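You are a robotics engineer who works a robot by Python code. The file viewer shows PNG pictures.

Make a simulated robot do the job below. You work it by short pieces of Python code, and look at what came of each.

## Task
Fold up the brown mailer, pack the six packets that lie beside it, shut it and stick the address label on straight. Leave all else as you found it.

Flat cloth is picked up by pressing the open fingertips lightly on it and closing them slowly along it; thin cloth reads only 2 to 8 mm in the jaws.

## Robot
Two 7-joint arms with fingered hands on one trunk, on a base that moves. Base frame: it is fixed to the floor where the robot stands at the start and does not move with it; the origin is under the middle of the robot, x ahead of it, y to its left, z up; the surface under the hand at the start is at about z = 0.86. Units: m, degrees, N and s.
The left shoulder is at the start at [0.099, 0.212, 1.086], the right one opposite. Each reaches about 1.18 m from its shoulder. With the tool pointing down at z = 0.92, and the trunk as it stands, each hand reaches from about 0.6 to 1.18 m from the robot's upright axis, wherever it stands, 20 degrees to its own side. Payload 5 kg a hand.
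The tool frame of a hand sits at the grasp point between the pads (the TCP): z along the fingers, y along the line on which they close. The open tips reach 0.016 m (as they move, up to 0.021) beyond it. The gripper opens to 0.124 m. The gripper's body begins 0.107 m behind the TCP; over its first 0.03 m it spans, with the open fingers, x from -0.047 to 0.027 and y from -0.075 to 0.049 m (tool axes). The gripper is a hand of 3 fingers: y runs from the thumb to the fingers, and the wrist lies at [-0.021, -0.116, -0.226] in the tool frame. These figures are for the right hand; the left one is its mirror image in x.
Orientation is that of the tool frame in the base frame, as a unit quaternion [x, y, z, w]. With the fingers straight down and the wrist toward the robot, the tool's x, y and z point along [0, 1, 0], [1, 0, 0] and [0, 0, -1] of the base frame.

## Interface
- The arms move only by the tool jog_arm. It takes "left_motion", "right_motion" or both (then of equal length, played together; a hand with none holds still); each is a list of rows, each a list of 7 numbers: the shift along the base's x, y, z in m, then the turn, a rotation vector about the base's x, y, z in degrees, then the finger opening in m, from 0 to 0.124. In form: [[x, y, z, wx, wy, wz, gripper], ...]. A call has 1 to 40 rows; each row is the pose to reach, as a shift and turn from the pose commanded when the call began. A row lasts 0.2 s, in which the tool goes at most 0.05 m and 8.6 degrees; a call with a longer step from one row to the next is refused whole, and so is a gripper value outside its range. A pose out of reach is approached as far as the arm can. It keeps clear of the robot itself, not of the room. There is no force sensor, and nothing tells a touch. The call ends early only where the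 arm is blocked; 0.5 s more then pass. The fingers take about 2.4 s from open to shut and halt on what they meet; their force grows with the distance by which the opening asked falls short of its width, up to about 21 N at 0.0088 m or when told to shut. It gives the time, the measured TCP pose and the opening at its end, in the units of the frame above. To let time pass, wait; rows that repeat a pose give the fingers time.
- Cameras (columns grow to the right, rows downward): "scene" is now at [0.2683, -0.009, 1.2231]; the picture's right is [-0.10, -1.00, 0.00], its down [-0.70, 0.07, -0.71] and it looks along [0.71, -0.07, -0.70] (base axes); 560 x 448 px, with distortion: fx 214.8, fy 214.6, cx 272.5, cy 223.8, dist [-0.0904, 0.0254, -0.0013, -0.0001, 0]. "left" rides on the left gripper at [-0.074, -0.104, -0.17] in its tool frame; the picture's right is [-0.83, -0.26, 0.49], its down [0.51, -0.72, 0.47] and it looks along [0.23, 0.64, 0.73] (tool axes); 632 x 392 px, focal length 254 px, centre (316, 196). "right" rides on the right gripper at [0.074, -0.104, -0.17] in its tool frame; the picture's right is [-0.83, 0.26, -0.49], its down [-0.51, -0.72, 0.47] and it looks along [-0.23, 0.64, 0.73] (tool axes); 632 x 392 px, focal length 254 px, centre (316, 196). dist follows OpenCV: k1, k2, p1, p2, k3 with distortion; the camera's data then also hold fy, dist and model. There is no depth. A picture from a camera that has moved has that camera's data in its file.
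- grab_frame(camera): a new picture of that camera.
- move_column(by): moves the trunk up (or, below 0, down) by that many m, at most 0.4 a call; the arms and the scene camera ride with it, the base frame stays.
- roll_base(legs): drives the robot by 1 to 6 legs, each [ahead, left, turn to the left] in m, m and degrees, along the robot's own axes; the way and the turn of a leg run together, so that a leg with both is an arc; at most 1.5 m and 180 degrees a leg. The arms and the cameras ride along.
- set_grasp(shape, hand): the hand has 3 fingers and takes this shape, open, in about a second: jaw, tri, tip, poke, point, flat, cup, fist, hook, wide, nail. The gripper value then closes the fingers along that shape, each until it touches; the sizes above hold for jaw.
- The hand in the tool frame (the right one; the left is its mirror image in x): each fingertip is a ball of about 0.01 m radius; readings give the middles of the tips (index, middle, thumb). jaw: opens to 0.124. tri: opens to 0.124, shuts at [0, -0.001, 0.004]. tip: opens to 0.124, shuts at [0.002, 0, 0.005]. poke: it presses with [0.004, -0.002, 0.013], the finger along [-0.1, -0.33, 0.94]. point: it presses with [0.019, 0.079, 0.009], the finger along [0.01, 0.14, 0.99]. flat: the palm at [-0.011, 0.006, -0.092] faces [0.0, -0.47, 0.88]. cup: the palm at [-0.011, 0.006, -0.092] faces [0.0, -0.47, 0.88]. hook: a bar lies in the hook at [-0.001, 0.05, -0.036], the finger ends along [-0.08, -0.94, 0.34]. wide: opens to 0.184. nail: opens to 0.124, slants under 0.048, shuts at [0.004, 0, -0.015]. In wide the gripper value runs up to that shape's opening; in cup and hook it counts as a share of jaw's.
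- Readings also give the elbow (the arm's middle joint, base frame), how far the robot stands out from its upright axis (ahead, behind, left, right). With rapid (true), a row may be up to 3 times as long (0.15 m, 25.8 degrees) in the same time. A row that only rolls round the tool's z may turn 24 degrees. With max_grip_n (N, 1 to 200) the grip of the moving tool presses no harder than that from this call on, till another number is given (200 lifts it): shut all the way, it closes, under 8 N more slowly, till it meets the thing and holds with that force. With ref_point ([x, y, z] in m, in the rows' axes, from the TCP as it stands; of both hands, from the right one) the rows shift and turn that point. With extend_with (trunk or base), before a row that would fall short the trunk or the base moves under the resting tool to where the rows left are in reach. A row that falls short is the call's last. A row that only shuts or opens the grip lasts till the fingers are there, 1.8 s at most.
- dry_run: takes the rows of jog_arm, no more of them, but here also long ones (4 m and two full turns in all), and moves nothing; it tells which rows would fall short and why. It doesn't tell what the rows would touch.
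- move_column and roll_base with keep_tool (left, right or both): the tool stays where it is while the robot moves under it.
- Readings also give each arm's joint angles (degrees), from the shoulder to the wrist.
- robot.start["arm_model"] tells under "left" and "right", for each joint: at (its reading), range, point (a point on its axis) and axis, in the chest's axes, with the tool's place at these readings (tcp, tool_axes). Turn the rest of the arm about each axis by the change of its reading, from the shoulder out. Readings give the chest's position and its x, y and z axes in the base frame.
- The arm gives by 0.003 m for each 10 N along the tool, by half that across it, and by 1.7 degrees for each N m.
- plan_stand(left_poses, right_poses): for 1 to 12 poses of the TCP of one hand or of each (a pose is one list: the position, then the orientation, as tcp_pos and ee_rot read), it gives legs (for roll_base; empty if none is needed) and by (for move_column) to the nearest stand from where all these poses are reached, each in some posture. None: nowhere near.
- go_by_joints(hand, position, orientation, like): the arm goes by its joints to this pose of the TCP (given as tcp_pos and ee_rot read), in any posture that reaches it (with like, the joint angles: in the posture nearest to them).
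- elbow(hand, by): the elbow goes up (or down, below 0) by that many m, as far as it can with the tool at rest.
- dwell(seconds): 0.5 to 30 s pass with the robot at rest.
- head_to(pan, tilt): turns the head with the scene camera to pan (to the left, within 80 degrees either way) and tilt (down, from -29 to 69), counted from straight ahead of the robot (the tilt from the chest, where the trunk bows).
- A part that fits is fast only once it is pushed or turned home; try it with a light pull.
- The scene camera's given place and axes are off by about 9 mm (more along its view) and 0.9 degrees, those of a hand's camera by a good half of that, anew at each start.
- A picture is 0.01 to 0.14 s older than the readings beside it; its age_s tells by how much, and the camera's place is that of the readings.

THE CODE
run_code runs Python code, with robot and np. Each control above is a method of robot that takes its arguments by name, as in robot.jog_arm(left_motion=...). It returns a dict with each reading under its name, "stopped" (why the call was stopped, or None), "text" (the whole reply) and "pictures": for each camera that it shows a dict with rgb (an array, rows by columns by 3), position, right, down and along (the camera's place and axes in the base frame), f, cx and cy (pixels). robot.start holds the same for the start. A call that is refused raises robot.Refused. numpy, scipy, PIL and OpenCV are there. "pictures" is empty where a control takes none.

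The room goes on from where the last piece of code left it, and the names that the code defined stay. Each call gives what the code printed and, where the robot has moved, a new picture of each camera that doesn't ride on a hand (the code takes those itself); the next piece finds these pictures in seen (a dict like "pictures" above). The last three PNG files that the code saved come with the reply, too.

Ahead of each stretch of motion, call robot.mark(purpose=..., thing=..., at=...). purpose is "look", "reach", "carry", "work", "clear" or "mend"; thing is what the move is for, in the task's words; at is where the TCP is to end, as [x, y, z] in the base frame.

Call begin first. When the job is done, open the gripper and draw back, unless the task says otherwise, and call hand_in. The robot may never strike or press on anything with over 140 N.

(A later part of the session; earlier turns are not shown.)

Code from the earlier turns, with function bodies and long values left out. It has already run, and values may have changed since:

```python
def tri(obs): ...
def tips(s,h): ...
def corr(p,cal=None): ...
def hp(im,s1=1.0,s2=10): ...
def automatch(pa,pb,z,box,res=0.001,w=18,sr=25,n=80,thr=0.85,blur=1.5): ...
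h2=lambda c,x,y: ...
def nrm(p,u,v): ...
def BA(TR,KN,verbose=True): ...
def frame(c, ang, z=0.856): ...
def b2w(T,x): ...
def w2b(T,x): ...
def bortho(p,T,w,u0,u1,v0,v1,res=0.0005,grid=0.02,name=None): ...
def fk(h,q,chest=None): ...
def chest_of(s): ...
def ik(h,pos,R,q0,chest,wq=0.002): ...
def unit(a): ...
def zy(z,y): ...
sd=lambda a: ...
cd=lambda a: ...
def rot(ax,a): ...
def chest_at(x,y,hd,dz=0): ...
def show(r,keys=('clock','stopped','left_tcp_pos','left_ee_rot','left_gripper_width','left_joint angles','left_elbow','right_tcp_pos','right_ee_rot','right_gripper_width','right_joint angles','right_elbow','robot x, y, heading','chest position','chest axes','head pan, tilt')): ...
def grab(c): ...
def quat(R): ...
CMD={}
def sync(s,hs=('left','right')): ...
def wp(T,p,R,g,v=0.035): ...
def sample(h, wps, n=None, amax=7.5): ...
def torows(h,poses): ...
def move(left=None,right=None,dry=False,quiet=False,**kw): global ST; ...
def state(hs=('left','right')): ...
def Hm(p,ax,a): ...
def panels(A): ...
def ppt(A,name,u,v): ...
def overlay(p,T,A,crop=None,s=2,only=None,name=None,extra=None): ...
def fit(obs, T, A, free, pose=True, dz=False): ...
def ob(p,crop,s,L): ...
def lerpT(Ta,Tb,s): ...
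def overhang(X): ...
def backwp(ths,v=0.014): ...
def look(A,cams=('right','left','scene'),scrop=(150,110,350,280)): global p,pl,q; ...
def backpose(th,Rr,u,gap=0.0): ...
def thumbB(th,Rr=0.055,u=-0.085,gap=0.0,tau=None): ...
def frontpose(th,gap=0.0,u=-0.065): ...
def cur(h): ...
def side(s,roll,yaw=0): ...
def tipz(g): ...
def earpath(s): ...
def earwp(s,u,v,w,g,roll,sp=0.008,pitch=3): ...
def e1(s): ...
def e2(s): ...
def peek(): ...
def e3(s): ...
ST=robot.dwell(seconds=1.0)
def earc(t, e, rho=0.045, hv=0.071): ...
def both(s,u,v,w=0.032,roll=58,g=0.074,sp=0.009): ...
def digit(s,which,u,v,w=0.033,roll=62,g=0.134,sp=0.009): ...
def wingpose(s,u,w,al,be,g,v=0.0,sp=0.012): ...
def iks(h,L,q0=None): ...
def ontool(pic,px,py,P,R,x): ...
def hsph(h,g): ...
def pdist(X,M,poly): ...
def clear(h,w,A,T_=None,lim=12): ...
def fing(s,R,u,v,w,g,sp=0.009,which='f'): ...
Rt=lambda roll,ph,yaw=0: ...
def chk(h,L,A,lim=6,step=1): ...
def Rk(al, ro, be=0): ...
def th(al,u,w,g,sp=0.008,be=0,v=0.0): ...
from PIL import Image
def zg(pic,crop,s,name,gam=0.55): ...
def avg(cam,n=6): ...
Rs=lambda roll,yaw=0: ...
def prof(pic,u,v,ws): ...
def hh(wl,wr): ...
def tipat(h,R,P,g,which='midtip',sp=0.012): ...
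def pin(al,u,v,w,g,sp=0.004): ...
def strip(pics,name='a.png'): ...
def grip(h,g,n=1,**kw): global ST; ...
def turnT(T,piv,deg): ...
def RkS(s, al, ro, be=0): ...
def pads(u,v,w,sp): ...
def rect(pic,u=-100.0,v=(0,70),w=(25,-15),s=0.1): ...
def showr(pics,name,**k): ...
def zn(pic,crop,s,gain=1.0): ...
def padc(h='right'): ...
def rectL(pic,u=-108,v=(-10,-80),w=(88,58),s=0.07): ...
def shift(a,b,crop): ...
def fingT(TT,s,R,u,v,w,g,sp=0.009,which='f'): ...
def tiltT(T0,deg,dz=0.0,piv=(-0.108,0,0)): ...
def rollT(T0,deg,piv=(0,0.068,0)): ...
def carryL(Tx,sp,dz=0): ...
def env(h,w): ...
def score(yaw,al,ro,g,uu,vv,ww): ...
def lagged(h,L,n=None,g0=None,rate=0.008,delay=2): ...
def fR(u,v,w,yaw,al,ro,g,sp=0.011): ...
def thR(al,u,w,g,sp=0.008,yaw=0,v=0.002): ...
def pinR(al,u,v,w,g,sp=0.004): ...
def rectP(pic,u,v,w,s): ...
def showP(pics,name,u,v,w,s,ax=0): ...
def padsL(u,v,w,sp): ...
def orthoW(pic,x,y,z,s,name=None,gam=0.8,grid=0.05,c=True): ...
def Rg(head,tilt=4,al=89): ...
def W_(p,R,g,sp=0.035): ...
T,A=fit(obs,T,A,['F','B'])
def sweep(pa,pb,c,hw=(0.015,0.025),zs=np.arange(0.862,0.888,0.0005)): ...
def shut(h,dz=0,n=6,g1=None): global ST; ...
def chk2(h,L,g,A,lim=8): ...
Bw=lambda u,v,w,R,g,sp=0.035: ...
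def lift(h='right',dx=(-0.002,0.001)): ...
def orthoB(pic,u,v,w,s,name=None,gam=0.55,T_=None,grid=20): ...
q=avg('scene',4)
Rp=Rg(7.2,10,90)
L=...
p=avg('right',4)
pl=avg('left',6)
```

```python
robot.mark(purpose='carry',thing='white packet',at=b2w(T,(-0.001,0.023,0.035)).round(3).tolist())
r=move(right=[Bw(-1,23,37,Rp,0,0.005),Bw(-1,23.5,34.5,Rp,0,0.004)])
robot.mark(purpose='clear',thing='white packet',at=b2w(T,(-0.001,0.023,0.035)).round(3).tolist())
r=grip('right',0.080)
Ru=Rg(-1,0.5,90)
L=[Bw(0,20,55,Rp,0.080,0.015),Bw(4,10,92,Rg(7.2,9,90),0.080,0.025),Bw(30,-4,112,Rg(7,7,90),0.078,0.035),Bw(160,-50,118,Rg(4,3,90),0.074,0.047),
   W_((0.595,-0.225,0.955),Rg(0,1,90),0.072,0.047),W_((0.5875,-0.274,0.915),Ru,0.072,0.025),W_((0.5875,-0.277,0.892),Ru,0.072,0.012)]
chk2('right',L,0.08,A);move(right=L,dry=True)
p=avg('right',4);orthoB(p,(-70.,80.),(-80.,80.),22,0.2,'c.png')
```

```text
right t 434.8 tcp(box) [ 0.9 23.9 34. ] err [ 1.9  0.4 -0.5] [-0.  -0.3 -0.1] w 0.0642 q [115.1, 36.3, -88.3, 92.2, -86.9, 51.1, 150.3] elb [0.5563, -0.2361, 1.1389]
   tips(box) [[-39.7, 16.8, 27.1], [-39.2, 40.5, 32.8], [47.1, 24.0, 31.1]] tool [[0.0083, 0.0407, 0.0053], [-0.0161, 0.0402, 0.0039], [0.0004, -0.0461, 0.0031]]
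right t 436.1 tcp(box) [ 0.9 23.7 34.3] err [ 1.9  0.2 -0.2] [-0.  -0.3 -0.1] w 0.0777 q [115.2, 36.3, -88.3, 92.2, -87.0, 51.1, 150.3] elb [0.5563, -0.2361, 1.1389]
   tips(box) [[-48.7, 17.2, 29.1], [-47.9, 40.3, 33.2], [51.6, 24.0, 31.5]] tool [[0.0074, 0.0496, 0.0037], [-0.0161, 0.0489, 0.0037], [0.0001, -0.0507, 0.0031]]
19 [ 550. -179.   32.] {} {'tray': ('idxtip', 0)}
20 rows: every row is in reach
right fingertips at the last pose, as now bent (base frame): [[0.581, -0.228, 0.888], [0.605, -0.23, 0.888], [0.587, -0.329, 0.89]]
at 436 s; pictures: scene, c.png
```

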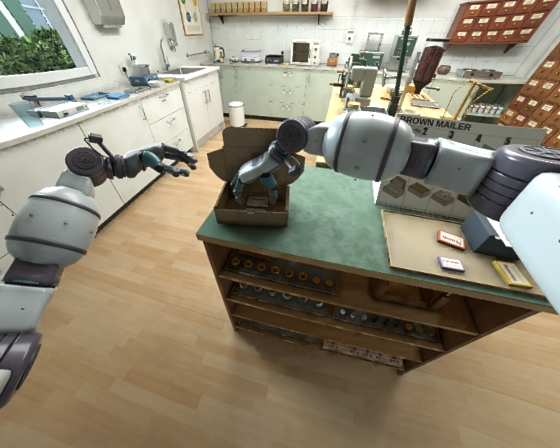

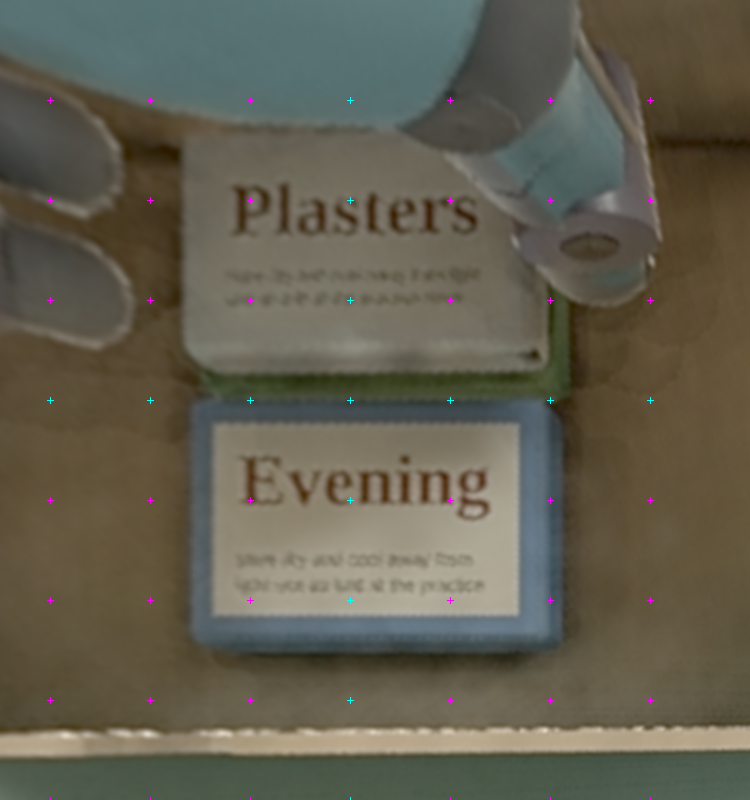

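```python
robot.mark(purpose='reach',thing='purple packet',at=[0.5875,-0.278,0.881])
r=move(right=L);print(ST['right_tcp_pos'],tips(ST,'right').round(4))
p=avg('right',6);pl=avg('left',6)
orthoW(p,(0.52,0.76),(-0.43,-0.20),0.873,0.00025,'a.png',grid=0.01)
Image.fromarray(p['rgb'].astype('uint8')).resize((1264,784),Image.BICUBIC).save('b.png')
zg(pl,(290,230,460,392),6,'c.png',0.55)
```

```text
right t 440.7 tcp(box) [ 551.8 -180.    30.8] err [ 1.9 -0.7 -1.7] [-0.2  0.  -0. ] w 0.072 q [107.3, 98.3, -85.3, 110.5, -56.6, 63.9, 110.2] elb [0.2107, -0.5817, 1.1887]
   tips(box) [[505.0, -181.0, 25.6], [508.2, -157.5, 25.2], [598.2, -186.6, 27.7]] tool [[0.0078, 0.0462, 0.0052], [-0.0159, 0.0464, 0.0057], [-0.0001, -0.0468, 0.0031]]
[0.587, -0.279, 0.8903] [[ 0.5801 -0.2327  0.8851]
 [ 0.6038 -0.2329  0.8847]
 [ 0.5863 -0.3258  0.8872]]
at 441 s; pictures: scene, a.png, b.png, c.png
```

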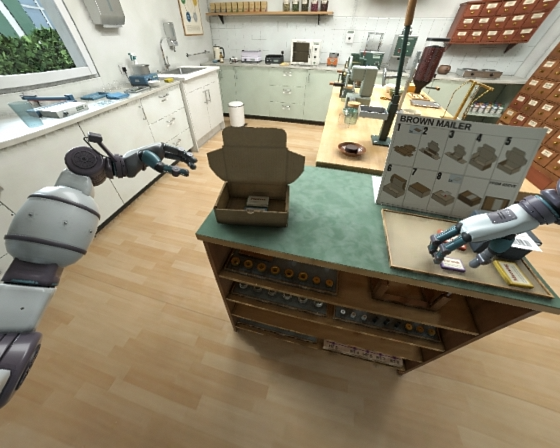

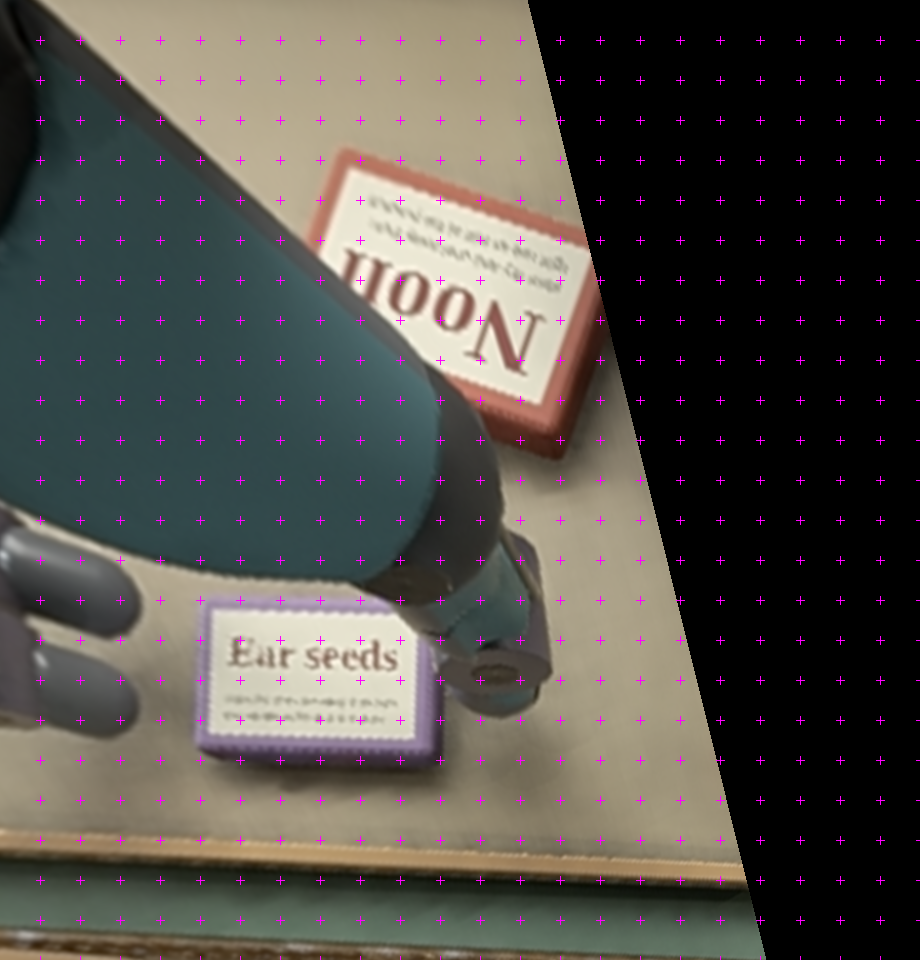

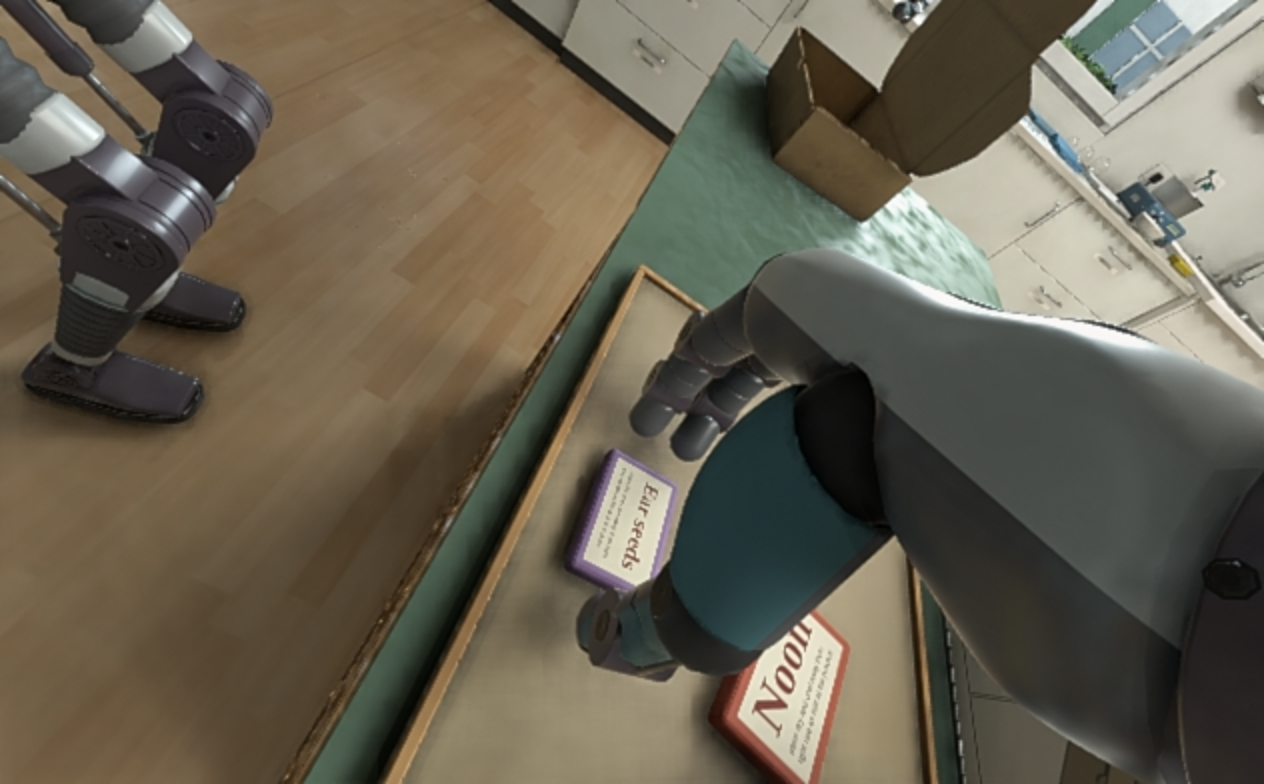

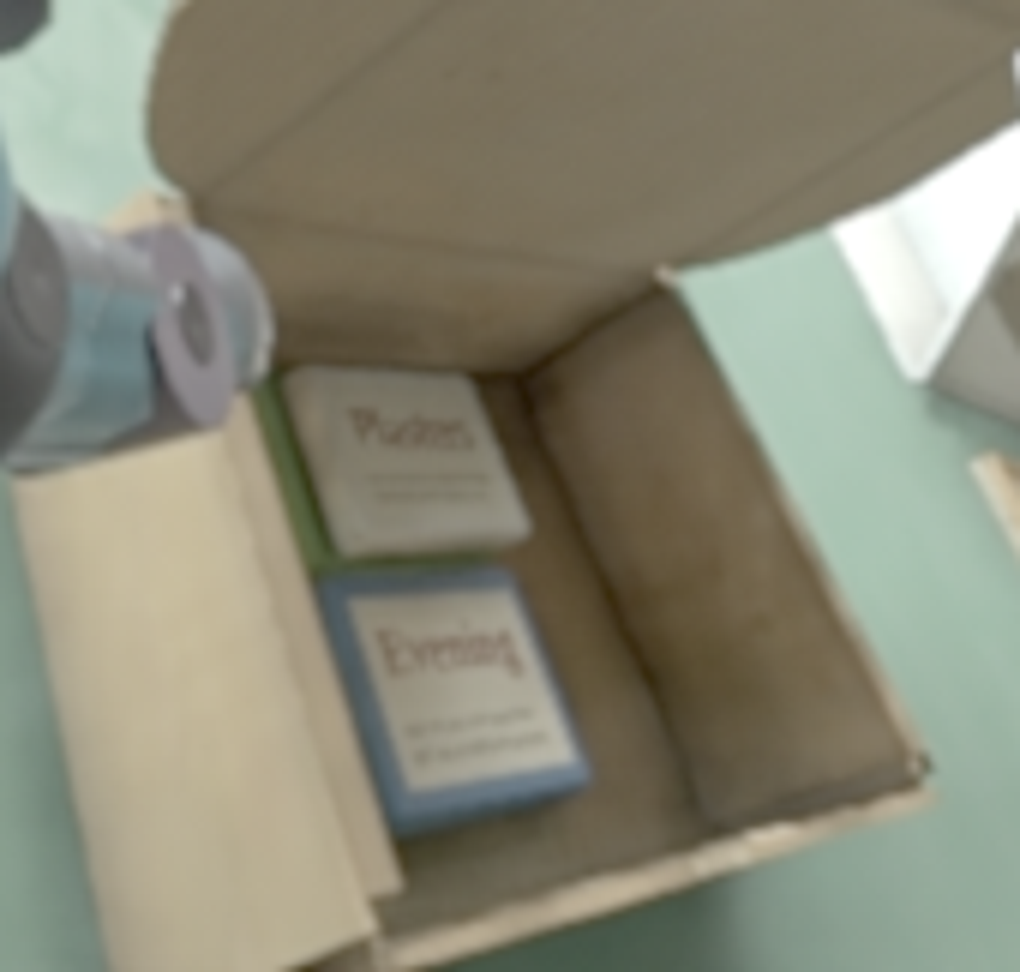

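```python
p_u0=p
r=move(right=[W_((0.588,-0.2765,0.8815),Ru,0.072,0.006)]);print(ST['right_tcp_pos'],tips(ST,'right').round(4))
r=shut('right',0,5)
p=avg('right',3);zg(p,(250,160,390,370),5,'a.png',0.8)
if ST['right_gripper_width']>0.05:
    robot.mark(purpose='carry',thing='purple packet',at=b2w(T,(0,-0.024,0.033)).round(3).tolist())
    r=lift()
    p=avg('right',3);zg(p,(250,160,390,370),5,'b.png',0.8)
```

```text
right t 441.4 tcp(box) [ 550.4 -178.2   22.6] err [1.  0.5 0.6] [-0.2  0.  -0. ] w 0.072 q [106.6, 98.0, -85.8, 110.3, -56.7, 62.9, 109.5] elb [0.2116, -0.5814, 1.1904]
   tips(box) [[503.6, -179.2, 17.4], [506.8, -155.7, 17.0], [596.8, -184.8, 19.5]] tool [[0.0078, 0.0462, 0.0052], [-0.0159, 0.0464, 0.0057], [-0.0001, -0.0468, 0.0031]]
[0.5886, -0.2774, 0.8821] [[ 0.5817 -0.2311  0.8769]
 [ 0.6054 -0.2313  0.8765]
 [ 0.5879 -0.3242  0.879 ]]
right t 443.0 tcp(box) [ 551.2 -179.4   22.3] err [ 1.7 -0.7  0.3] [-0.2  0.  -0. ] w 0.0542 q [106.6, 98.1, -85.7, 110.3, -56.7, 62.9, 109.6] elb [0.2116, -0.5814, 1.1904]
   tips(box) [[514.8, -181.9, 18.5], [517.1, -158.0, 17.1], [589.8, -184.4, 17.9]] tool [[0.0078, 0.0357, 0.0038], [-0.0162, 0.0368, 0.0053], [-0.0005, -0.0389, 0.0044]]
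[0.5875, -0.2783, 0.8818] [[0.5804, -0.2425, 0.878], [0.6044, -0.2418, 0.8766], [0.5873, -0.3172, 0.8774]]
right t 444.1 tcp(box) [ 550.8 -181.3   49.9] err [ 2.5 -0.8 -0.1] [-0.2  0.  -0. ] w 0.0474 q [112.3, 98.8, -87.8, 111.2, -57.2, 65.9, 112.0] elb [0.2101, -0.5859, 1.1882]
   tips(box) [[518.3, -185.4, 46.4], [520.5, -159.8, 45.2], [582.8, -186.2, 47.4]] tool [[0.0087, 0.0315, 0.0034], [-0.0169, 0.033, 0.0048], [0.0002, -0.0324, 0.0025]]
at 446 s; pictures: scene, a.png, b.png
```

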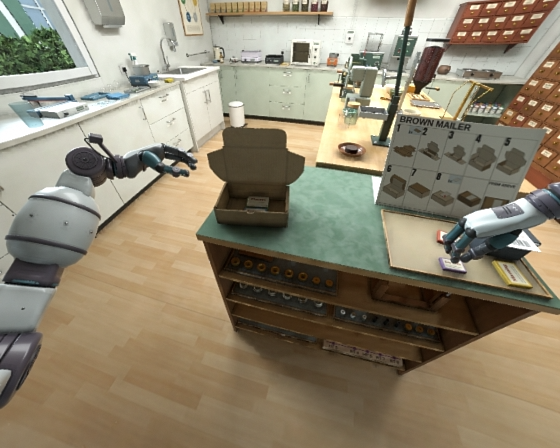

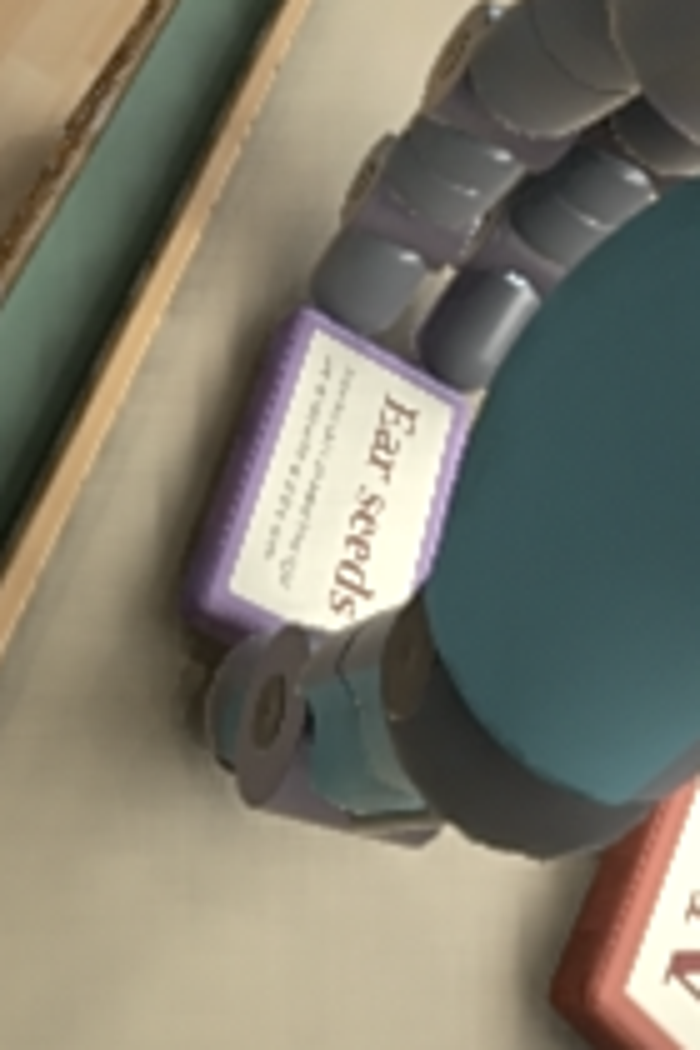

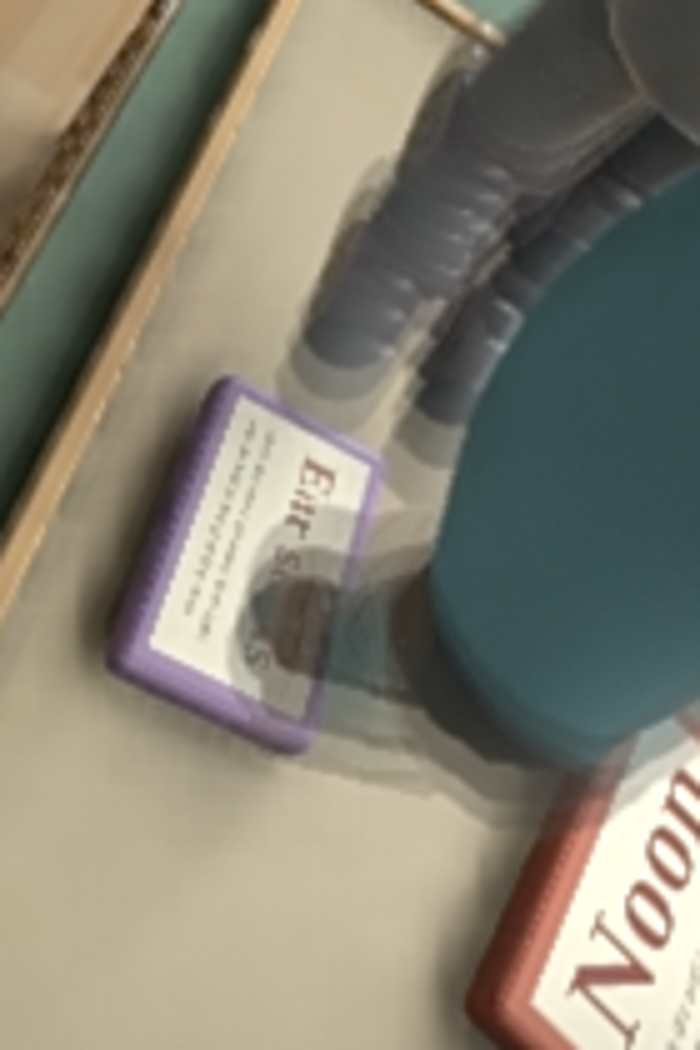

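```python
p=avg('right',6)
orthoW(p,(0.52,0.76),(-0.43,-0.20),0.873,0.00025,'a.png',grid=0.01)
q=avg('scene',8);orthoW(q,(0.52,0.80),(-0.52,-0.20),0.873,0.0004,'b.png',grid=0.02)
Rn=Rg(-91,0,90);print(Rn.round(3))
L=[W_((0.589,-0.280,0.915),Rg(-45,0,90),0.06,0.02),W_((0.5918,-0.2815,0.90),Rn,0.048,0.02),W_((0.5918,-0.2815,0.88),Rn,0.048,0.02)]
iks('right',L+[W_((0.686,-0.30,0.882),Rg(-108,0,90),0.06)]);move(right=L,dry=True)
```

```text
[[ 0.017  1.     0.   ]
 [ 1.    -0.017 -0.   ]
 [ 0.     0.    -1.   ]]
[ 67. 112. -55. 123. -70.  30. 159.] 0.0 0.0 elb [ 0.16 -0.57  1.32] wrist(box) [ 621. -230.  237.]
[ 24. 135. -35. 134.  22. -24. 120.] 0.0 0.0 elb [ 0.27 -0.43  1.5 ] wrist(box) [ 564. -260.  222.]
[ 22. 132. -34. 134.  20. -26. 120.] 0.0 0.0 elb [ 0.28 -0.44  1.48] wrist(box) [ 564. -260.  202.]
[ 11. 132. -21. 122.  44. -32. 116.] 0.0 0.0 elb [ 0.34 -0.42  1.46] wrist(box) [ 569. -168.  204.]
14 rows: every row is in reach
right fingertips at the last pose, as now bent (base frame): [[0.602, -0.275, 0.875], [0.598, -0.299, 0.875], [0.577, -0.283, 0.878]]
at 446 s; pictures: scene, a.png, b.png
```

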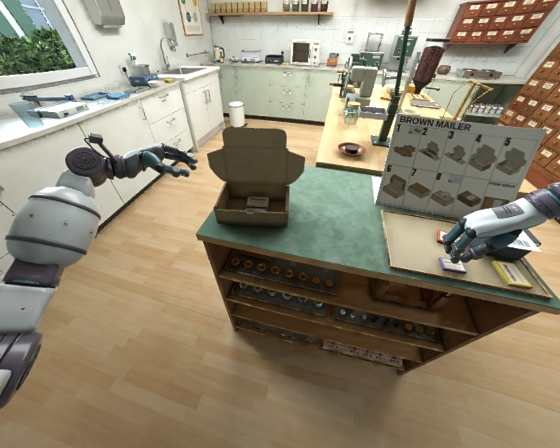

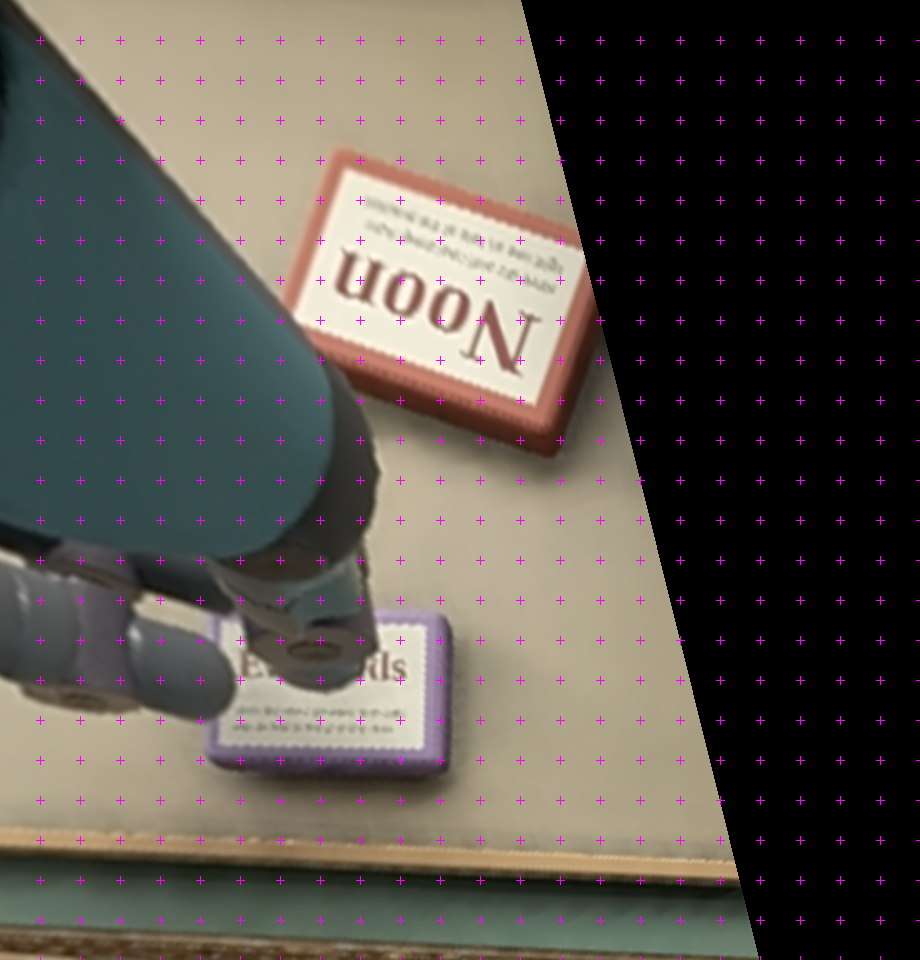

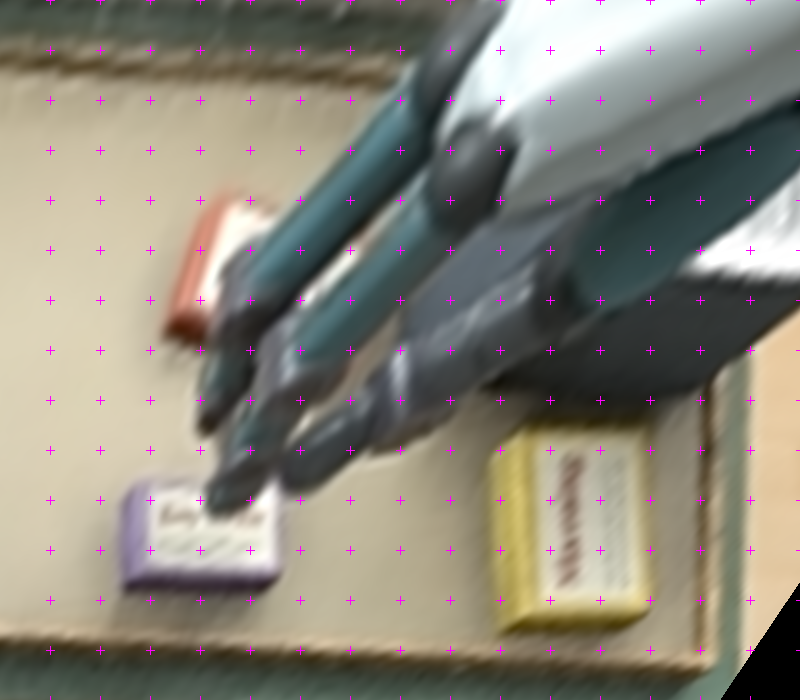

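```python
Rp=Rg(7.2,2,90)
L1=[W_((0.588,-0.282,0.912),Rg(-46,0,90),0.08,0.02),W_((0.5888,-0.283,0.897),Rn,0.048,0.02)]
L2=[W_((0.5888,-0.283,0.875),Rn,0.048,0.02),W_((0.5888,-0.283,0.91),Rn,0.048,0.02),W_((0.61,-0.15,0.96),Rg(-65,0,90),0.04,0.04),Bw(150,-30,115,Rg(-10,1,90),0.04,0.04),Bw(20,-25,105,Rp,0.04),Bw(0,-22,30,Rp,0.04)]
def dryL(h,L):
    r=robot.dry_run(**{h+'_motion':torows(h,[(w[0],w[1],w[2]) for w in L])});print(r['text'])
dryL('right',L1+L2)
iks('right',sample('right',L1+L2,24))
```

```text
every row is in reach
right fingertips at the last pose, as now bent (base frame): [[0.665, 0.296, 0.885], [0.69, 0.295, 0.886], [0.676, 0.272, 0.887]]
[112. 101. -88. 113. -60.  61. 120.] 0.0 0.0 elb [ 0.19 -0.59  1.19] wrist(box) [ 635. -185.  232.]
[111. 102. -87. 115. -63.  56. 129.] 0.0 0.0 elb [ 0.18 -0.59  1.19] wrist(box) [ 634. -197.  233.]
[111. 104. -87. 118. -68.  52. 139.] 0.0 0.0 elb [ 0.16 -0.59  1.2 ] wrist(box) [ 632. -209.  233.]
[110. 106. -86. 120. -74.  48. 150.] 0.0 0.0 elb [ 0.15 -0.59  1.2 ] wrist(box) [ 629. -220.  233.]
[ 81. 109. -65. 123. -74.  36. 160.] 0.0 0.0 elb [ 0.15 -0.58  1.27] wrist(box) [ 623. -230.  234.]
[ 39. 125. -42. 126. -56.  10. 157.] 0.0 0.0 elb [ 0.21 -0.51  1.43] wrist(box) [ 614. -241.  232.]
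[ 27. 134. -40. 128. -42.  -3. 157.] 0.0 0.0 elb [ 0.25 -0.45  1.49] wrist(box) [ 602. -250.  228.]
[ 24. 136. -39. 131.  -8. -11. 134.] 0.0 0.0 elb [ 0.26 -0.43  1.5 ] wrist(box) [ 589. -258.  225.]
[ 26. 134. -37. 133.  18. -19. 116.] 0.0 0.0 elb [ 0.26 -0.44  1.49] wrist(box) [ 574. -262.  221.]
[ 24. 132. -35. 134.  22. -26. 117.] 0.0 0.0 elb [ 0.27 -0.45  1.48] wrist(box) [ 565. -264.  209.]
[ 25. 132. -35. 134.  24. -25. 116.] 0.0 0.0 elb [ 0.27 -0.45  1.48] wrist(box) [ 565. -264.  213.]
[ 29. 132. -34. 135.  33. -24. 105.] 0.0 0.0 elb [ 0.25 -0.45  1.49] wrist(box) [ 554. -258.  238.]
[ 27. 132. -27. 135.  41. -21.  93.] 0.0 0.0 elb [ 0.26 -0.45  1.49] wrist(box) [ 519. -240.  257.]
[ 25. 133. -20. 134.  53. -18.  77.] 0.0 0.0 elb [ 0.27 -0.44  1.49] wrist(box) [ 483. -219.  277.]
[ 19. 132. -10. 131.  65. -16.  61.] 0.0 0.0 elb [ 0.3  -0.43  1.48] wrist(box) [ 444. -192.  284.]
[ 12. 132.  -1. 128.  81. -14.  41.] 0.0 0.0 elb [ 0.34 -0.41  1.47] wrist(box) [ 403. -162.  287.]
[  3. 129.  13. 124.  97. -19.  18.] 0.0 0.0 elb [ 0.38 -0.41  1.43] wrist(box) [ 361. -130.  289.]
[ -8. 129.  26. 118. 108. -24.   1.] 0.0 0.0 elb [ 0.42 -0.4   1.4 ] wrist(box) [316. -96. 292.]
[-18. 131.  39. 112. 118. -29. -15.] 0.0 0.0 elb [ 0.45 -0.37  1.37] wrist(box) [269. -61. 295.]
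[-29. 133.  52. 106. 119. -36. -23.] 0.0 0.0 elb [ 0.49 -0.34  1.33] wrist(box) [220. -34. 296.]
[-42. 134.  70. 103. 112. -44. -24.] 0.0 0.0 elb [ 0.52 -0.32  1.27] wrist(box) [171. -24. 292.]
[-51. 138.  81.  99. 109. -51. -27.] 0.0 0.0 elb [ 0.54 -0.28  1.22] wrist(box) [122. -14. 289.]
[-53. 142.  79.  96. 110. -48. -30.] 0.0 0.0 elb [ 0.55 -0.25  1.22] wrist(box) [ 95.  -9. 259.]
[-54. 144.  75.  95. 110. -44. -31.] 0.1 0.0 elb [ 0.56 -0.23  1.21] wrist(box) [ 83.  -7. 212.]
at 446 s; pictures: scene
```

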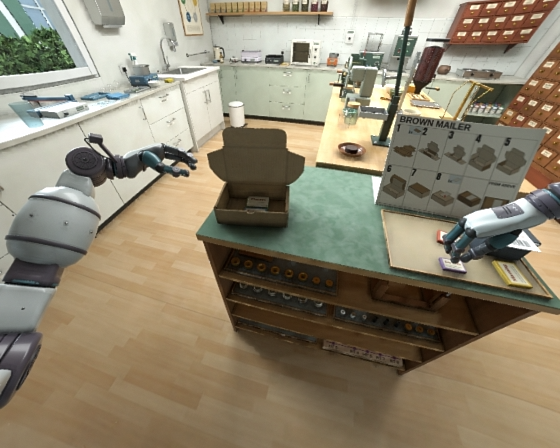

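```python
pl=avg('left',8);q=avg('scene',8)
zg(pl,(420,170,580,330),6,'a.png',0.8);zg(q,(365,100,560,230),6,'b.png',0.8)
Ro=Rg(89,0,90)
Lo=[W_((0.588,-0.282,0.912),Rg(44,0,90),0.08,0.02),W_((0.5888,-0.283,0.897),Ro,0.048,0.02),W_((0.5888,-0.283,0.875),Ro,0.048,0.02),W_((0.61,-0.15,0.96),Rg(65,0,90),0.04,0.04),Bw(150,-30,115,Rg(20,1,90),0.04,0.04),Bw(20,-25,105,Rp,0.04),Bw(0,-22,30,Rp,0.04),Bw(20,-25,105,Rp,0.04),W_((0.66,-0.2,0.96),Rg(65,0,90),0.04,0.04),W_((0.686,-0.305,0.882),Rg(72,0,90),0.06)]
dryL('right',Lo);iks('right',sample('right',Lo,24))
```

```text
every row is in reach
right fingertips at the last pose, as now bent (base frame): [[0.674, -0.311, 0.877], [0.686, -0.289, 0.877], [0.701, -0.311, 0.88]]
[113.  95. -88. 108. -55.  74. 101.] 0.0 0.0 elb [ 0.23 -0.58  1.18] wrist(box) [ 631. -154.  232.]
[113.  92. -87. 105. -54.  82.  91.] 0.0 0.0 elb [ 0.26 -0.57  1.18] wrist(box) [ 625. -136.  233.]
[113.  89. -87. 103. -54.  90.  82.] 0.0 0.0 elb [ 0.28 -0.56  1.18] wrist(box) [ 615. -120.  234.]
[113.  86. -87. 101. -56.  97.  73.] 0.0 0.0 elb [ 0.3  -0.55  1.17] wrist(box) [ 600. -106.  232.]
[ 126.   83. -101.  101.  -59.  103.   61.] 0.0 0.0 elb [ 0.33 -0.54  1.18] wrist(box) [579. -97. 226.]
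[ 152.   78. -132.  102.  -60.  103.   47.] 0.0 0.0 elb [ 0.35 -0.52  1.22] wrist(box) [557. -93. 221.]
[ 149.   77. -132.  102.  -63.  102.   41.] 0.0 0.0 elb [ 0.36 -0.51  1.22] wrist(box) [545. -93. 198.]
[ 151.   72. -130.  102.  -53.   97.   56.] 0.0 0.0 elb [ 0.38 -0.49  1.24] wrist(box) [497. -74. 243.]
[ 152.   68. -128.  102.  -46.   91.   70.] 0.0 0.0 elb [ 0.41 -0.47  1.27] wrist(box) [447. -57. 283.]
[ 150.   62. -127.  101.  -41.   79.   82.] 0.0 0.0 elb [ 0.44 -0.43  1.28] wrist(box) [388. -35. 287.]
[ 149.   56. -126.  100.  -38.   68.   94.] 0.0 0.0 elb [ 0.47 -0.39  1.3 ] wrist(box) [326. -17. 291.]
[ 148.   49. -126.   98.  -37.   57.  106.] 0.0 0.0 elb [ 0.49 -0.35  1.32] wrist(box) [261.  -1. 295.]
[ 149.   42. -127.   97.  -37.   46.  118.] 0.0 0.0 elb [ 0.51 -0.29  1.34] wrist(box) [194.   2. 294.]
[ 150.   34. -130.   97.  -38.   37.  128.] 0.0 0.0 elb [ 0.52 -0.23  1.36] wrist(box) [125.  -7. 289.]
[ 147.   29. -132.   96.  -39.   30.  131.] 0.0 0.0 elb [ 0.54 -0.19  1.34] wrist(box) [ 90.  -8. 240.]
[ 148.   30. -131.   96.  -38.   31.  131.] 0.0 0.0 elb [ 0.53 -0.2   1.35] wrist(box) [ 94.  -9. 254.]
[ 150.   36. -129.   98.  -38.   39.  125.] 0.0 0.0 elb [ 0.52 -0.25  1.35] wrist(box) [143.  -9. 287.]
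[ 149.   44. -128.   99.  -37.   50.  111.] 0.0 0.0 elb [ 0.51 -0.32  1.33] wrist(box) [219.  -7. 286.]
[ 149.   51. -127.   98.  -37.   61.   99.] 0.0 0.0 elb [ 0.48 -0.37  1.31] wrist(box) [292.  -6. 285.]
[ 149.   57. -128.   97.  -38.   73.   87.] 0.0 0.0 elb [ 0.46 -0.41  1.29] wrist(box) [363.  -7. 284.]
[ 150.   62. -129.   95.  -41.   84.   75.] 0.0 0.0 elb [ 0.44 -0.44  1.28] wrist(box) [431. -10. 283.]
[ 152.   67. -130.   93.  -45.   95.   63.] 0.0 0.0 elb [ 0.41 -0.46  1.27] wrist(box) [499. -15. 282.]
[ 149.   68. -132.   88.  -50.   98.   53.] 0.0 0.0 elb [ 0.41 -0.47  1.25] wrist(box) [553.  -9. 246.]
[ 145.   69. -132.   82.  -53.   99.   42.] 0.0 0.0 elb [ 0.41 -0.47  1.24] wrist(box) [606.  -1. 204.]
at 446 s; pictures: scene, a.png, b.png
```

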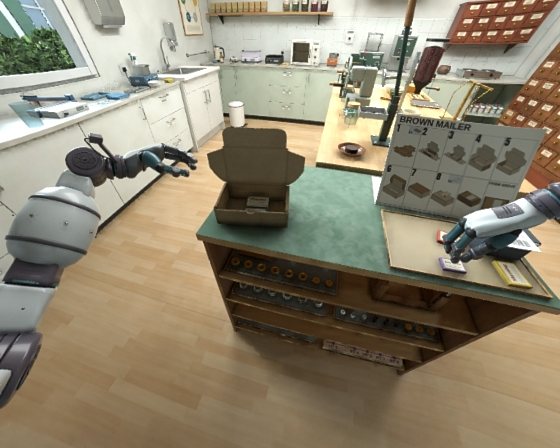

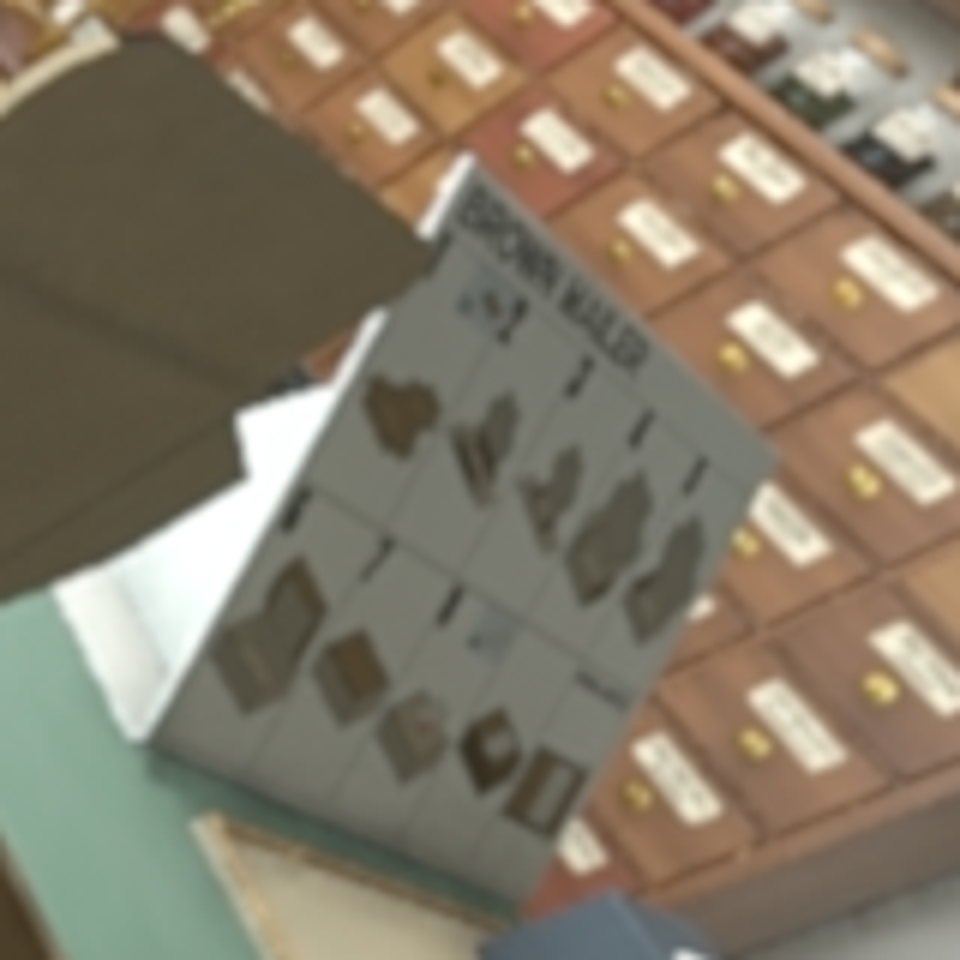

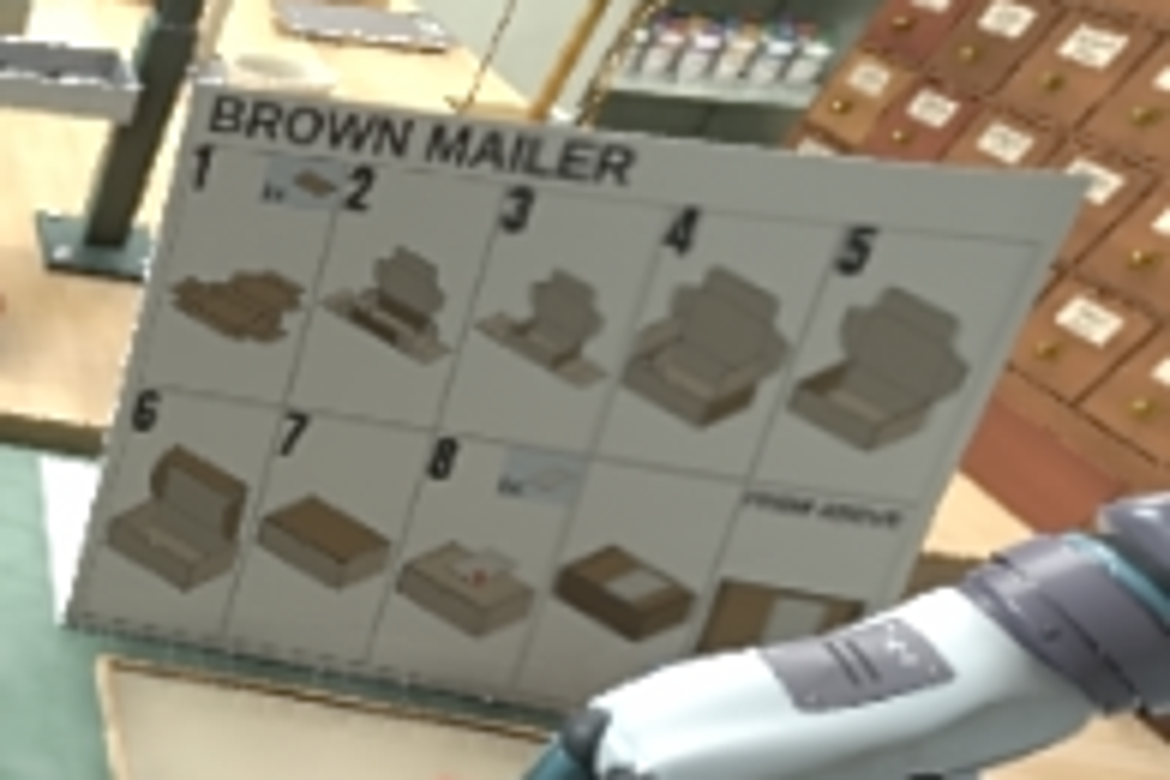

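```python
cl=corr(pl);cq=corr(q)
Z=lambda c,o,x,y,s:(c,o[0]+(x+.5)/s-.5,o[1]+(y+.5)/s-.5)
for n,a,b in (('TL',(472,158),(196,84)),('TR',(780,462),(1088,178)),('BL',(150,742),(68,622)),('trayBL',(212,818),(100,657))):
    X,e=tri([Z(cl,(420,170),*a,6),Z(cq,(365,100),*b,6)]);print(n,X.round(4),e)
```

```text
TL [ 0.9759 -0.1191  1.1206] [array([-0.1,  0.1]), array([ 0. , -0.1])]
TR [ 0.9455 -0.5307  1.1172] [array([ 0.7, -0.8]), array([-0.8,  1.3])]
BL [ 0.8236 -0.1102  0.8632] [array([ 0.2, -0.3]), array([-0.1,  0.3])]
trayBL [ 0.789  -0.1224  0.867 ] [array([ 0.2, -0.4]), array([-0.1,  0.3])]
at 446 s; pictures: none, as the robot has not moved
```

```python
def env(h,w):
    nm,C,r=hsph(h,w[2]);X=w[0]+C@w[1].T;out={}
    def boxd(lo,hi): return (np.linalg.norm(np.maximum(0,np.maximum(np.array(lo)-X,X-np.array(hi))),axis=1)-r)*1000
    for k,(lo,hi) in dict(tray=((0.54,-0.50,0.85),(0.79,-0.113,0.870)),disp=((0.645,-0.51,0.85),(0.80,-0.362,0.945)),label=((0.612,-0.50,0.935),(0.70,-0.39,0.95))).items():
        d=boxd(lo,hi);i=d.argmin();out[k]=(nm[i],int(d[i]))
    a,b,c=np.array([0.8236,-0.1102,0.8632]),np.array([0.9759,-0.1191,1.1206]),np.array([0.9455,-0.5307,1.1172])
    n=np.cross(b-a,c-b);n/=np.linalg.norm(n);n*=-np.sign(n[0]);d=((X-a)@n-r)*1000;d[X[:,1]-r>-0.10]=999;i=d.argmin();out['board']=(nm[i],int(d[i]))
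    return out
robot.mark(purpose='mend',thing='purple packet',at=[0.590,-0.276,0.89])
ST=robot.set_grasp(shape='nail',hand='right');CMD['right'][2]=ST['right_gripper_width'];state(['right'])
L=[W_((0.588,-0.275,0.908),Rg(44,0,90),0.07,0.02),W_((0.590,-0.275,0.903),Rg(75,0,90),0.046,0.02),W_((0.590,-0.275,0.895),Ro,0.046,0.02)]
chk2('right',L,0.1,A)
r=move(right=L,max_grip_n=20);print(ST['right_tcp_pos'],tips(ST,'right').round(4))
p=avg('right',6);q=avg('scene',6)
orthoW(p,(0.52,0.68),(-0.37,-0.20),0.873,0.0002,'a.png',grid=0.01)
zg(p,(220,160,390,370),5,'b.png',0.8);zg(q,(415,215,505,290),11,'c.png',0.8)
```

```text
right t 446.9 tcp(box) [ 550.5 -181.1   50. ] err [ 2.2 -0.6  0. ] [-0.3 -0.1  0.1] w 0.112 q [112.3, 98.7, -87.7, 111.1, -57.2, 65.9, 112.0] elb [0.2061, -0.5841, 1.1872]
   tips(box) [[485.9, -172.8, 44.8], [556.8, -169.2, 104.8], [618.6, -190.3, 47.3]] tool [[0.001, 0.0651, 0.0051], [-0.0129, -0.0047, -0.0547], [-0.0005, -0.0687, 0.0028]]
right t 450.7 tcp(box) [ 550.2 -176.8   37.5] err [ 2.  -0.4  2. ] [ 0.2 -0.1 -0.1] w 0.0456 q [111.8, 79.5, -86.3, 103.1, -67.2, 111.5, 46.6] elb [0.3542, -0.522, 1.1627]
   tips(box) [[548.3, -209.5, 52.5], [537.8, -170.4, 94.6], [558.6, -143.8, 53.6]] tool [[0.0029, 0.0325, -0.0151], [-0.0131, -0.0048, -0.0571], [0.0035, -0.034, -0.016]]
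[0.5899, -0.277, 0.897] [[ 0.5573 -0.2792  0.912 ]
 [ 0.5947 -0.2639  0.9541]
 [ 0.6238 -0.2811  0.9131]]
at 451 s; pictures: scene, a.png, b.png, c.png
```

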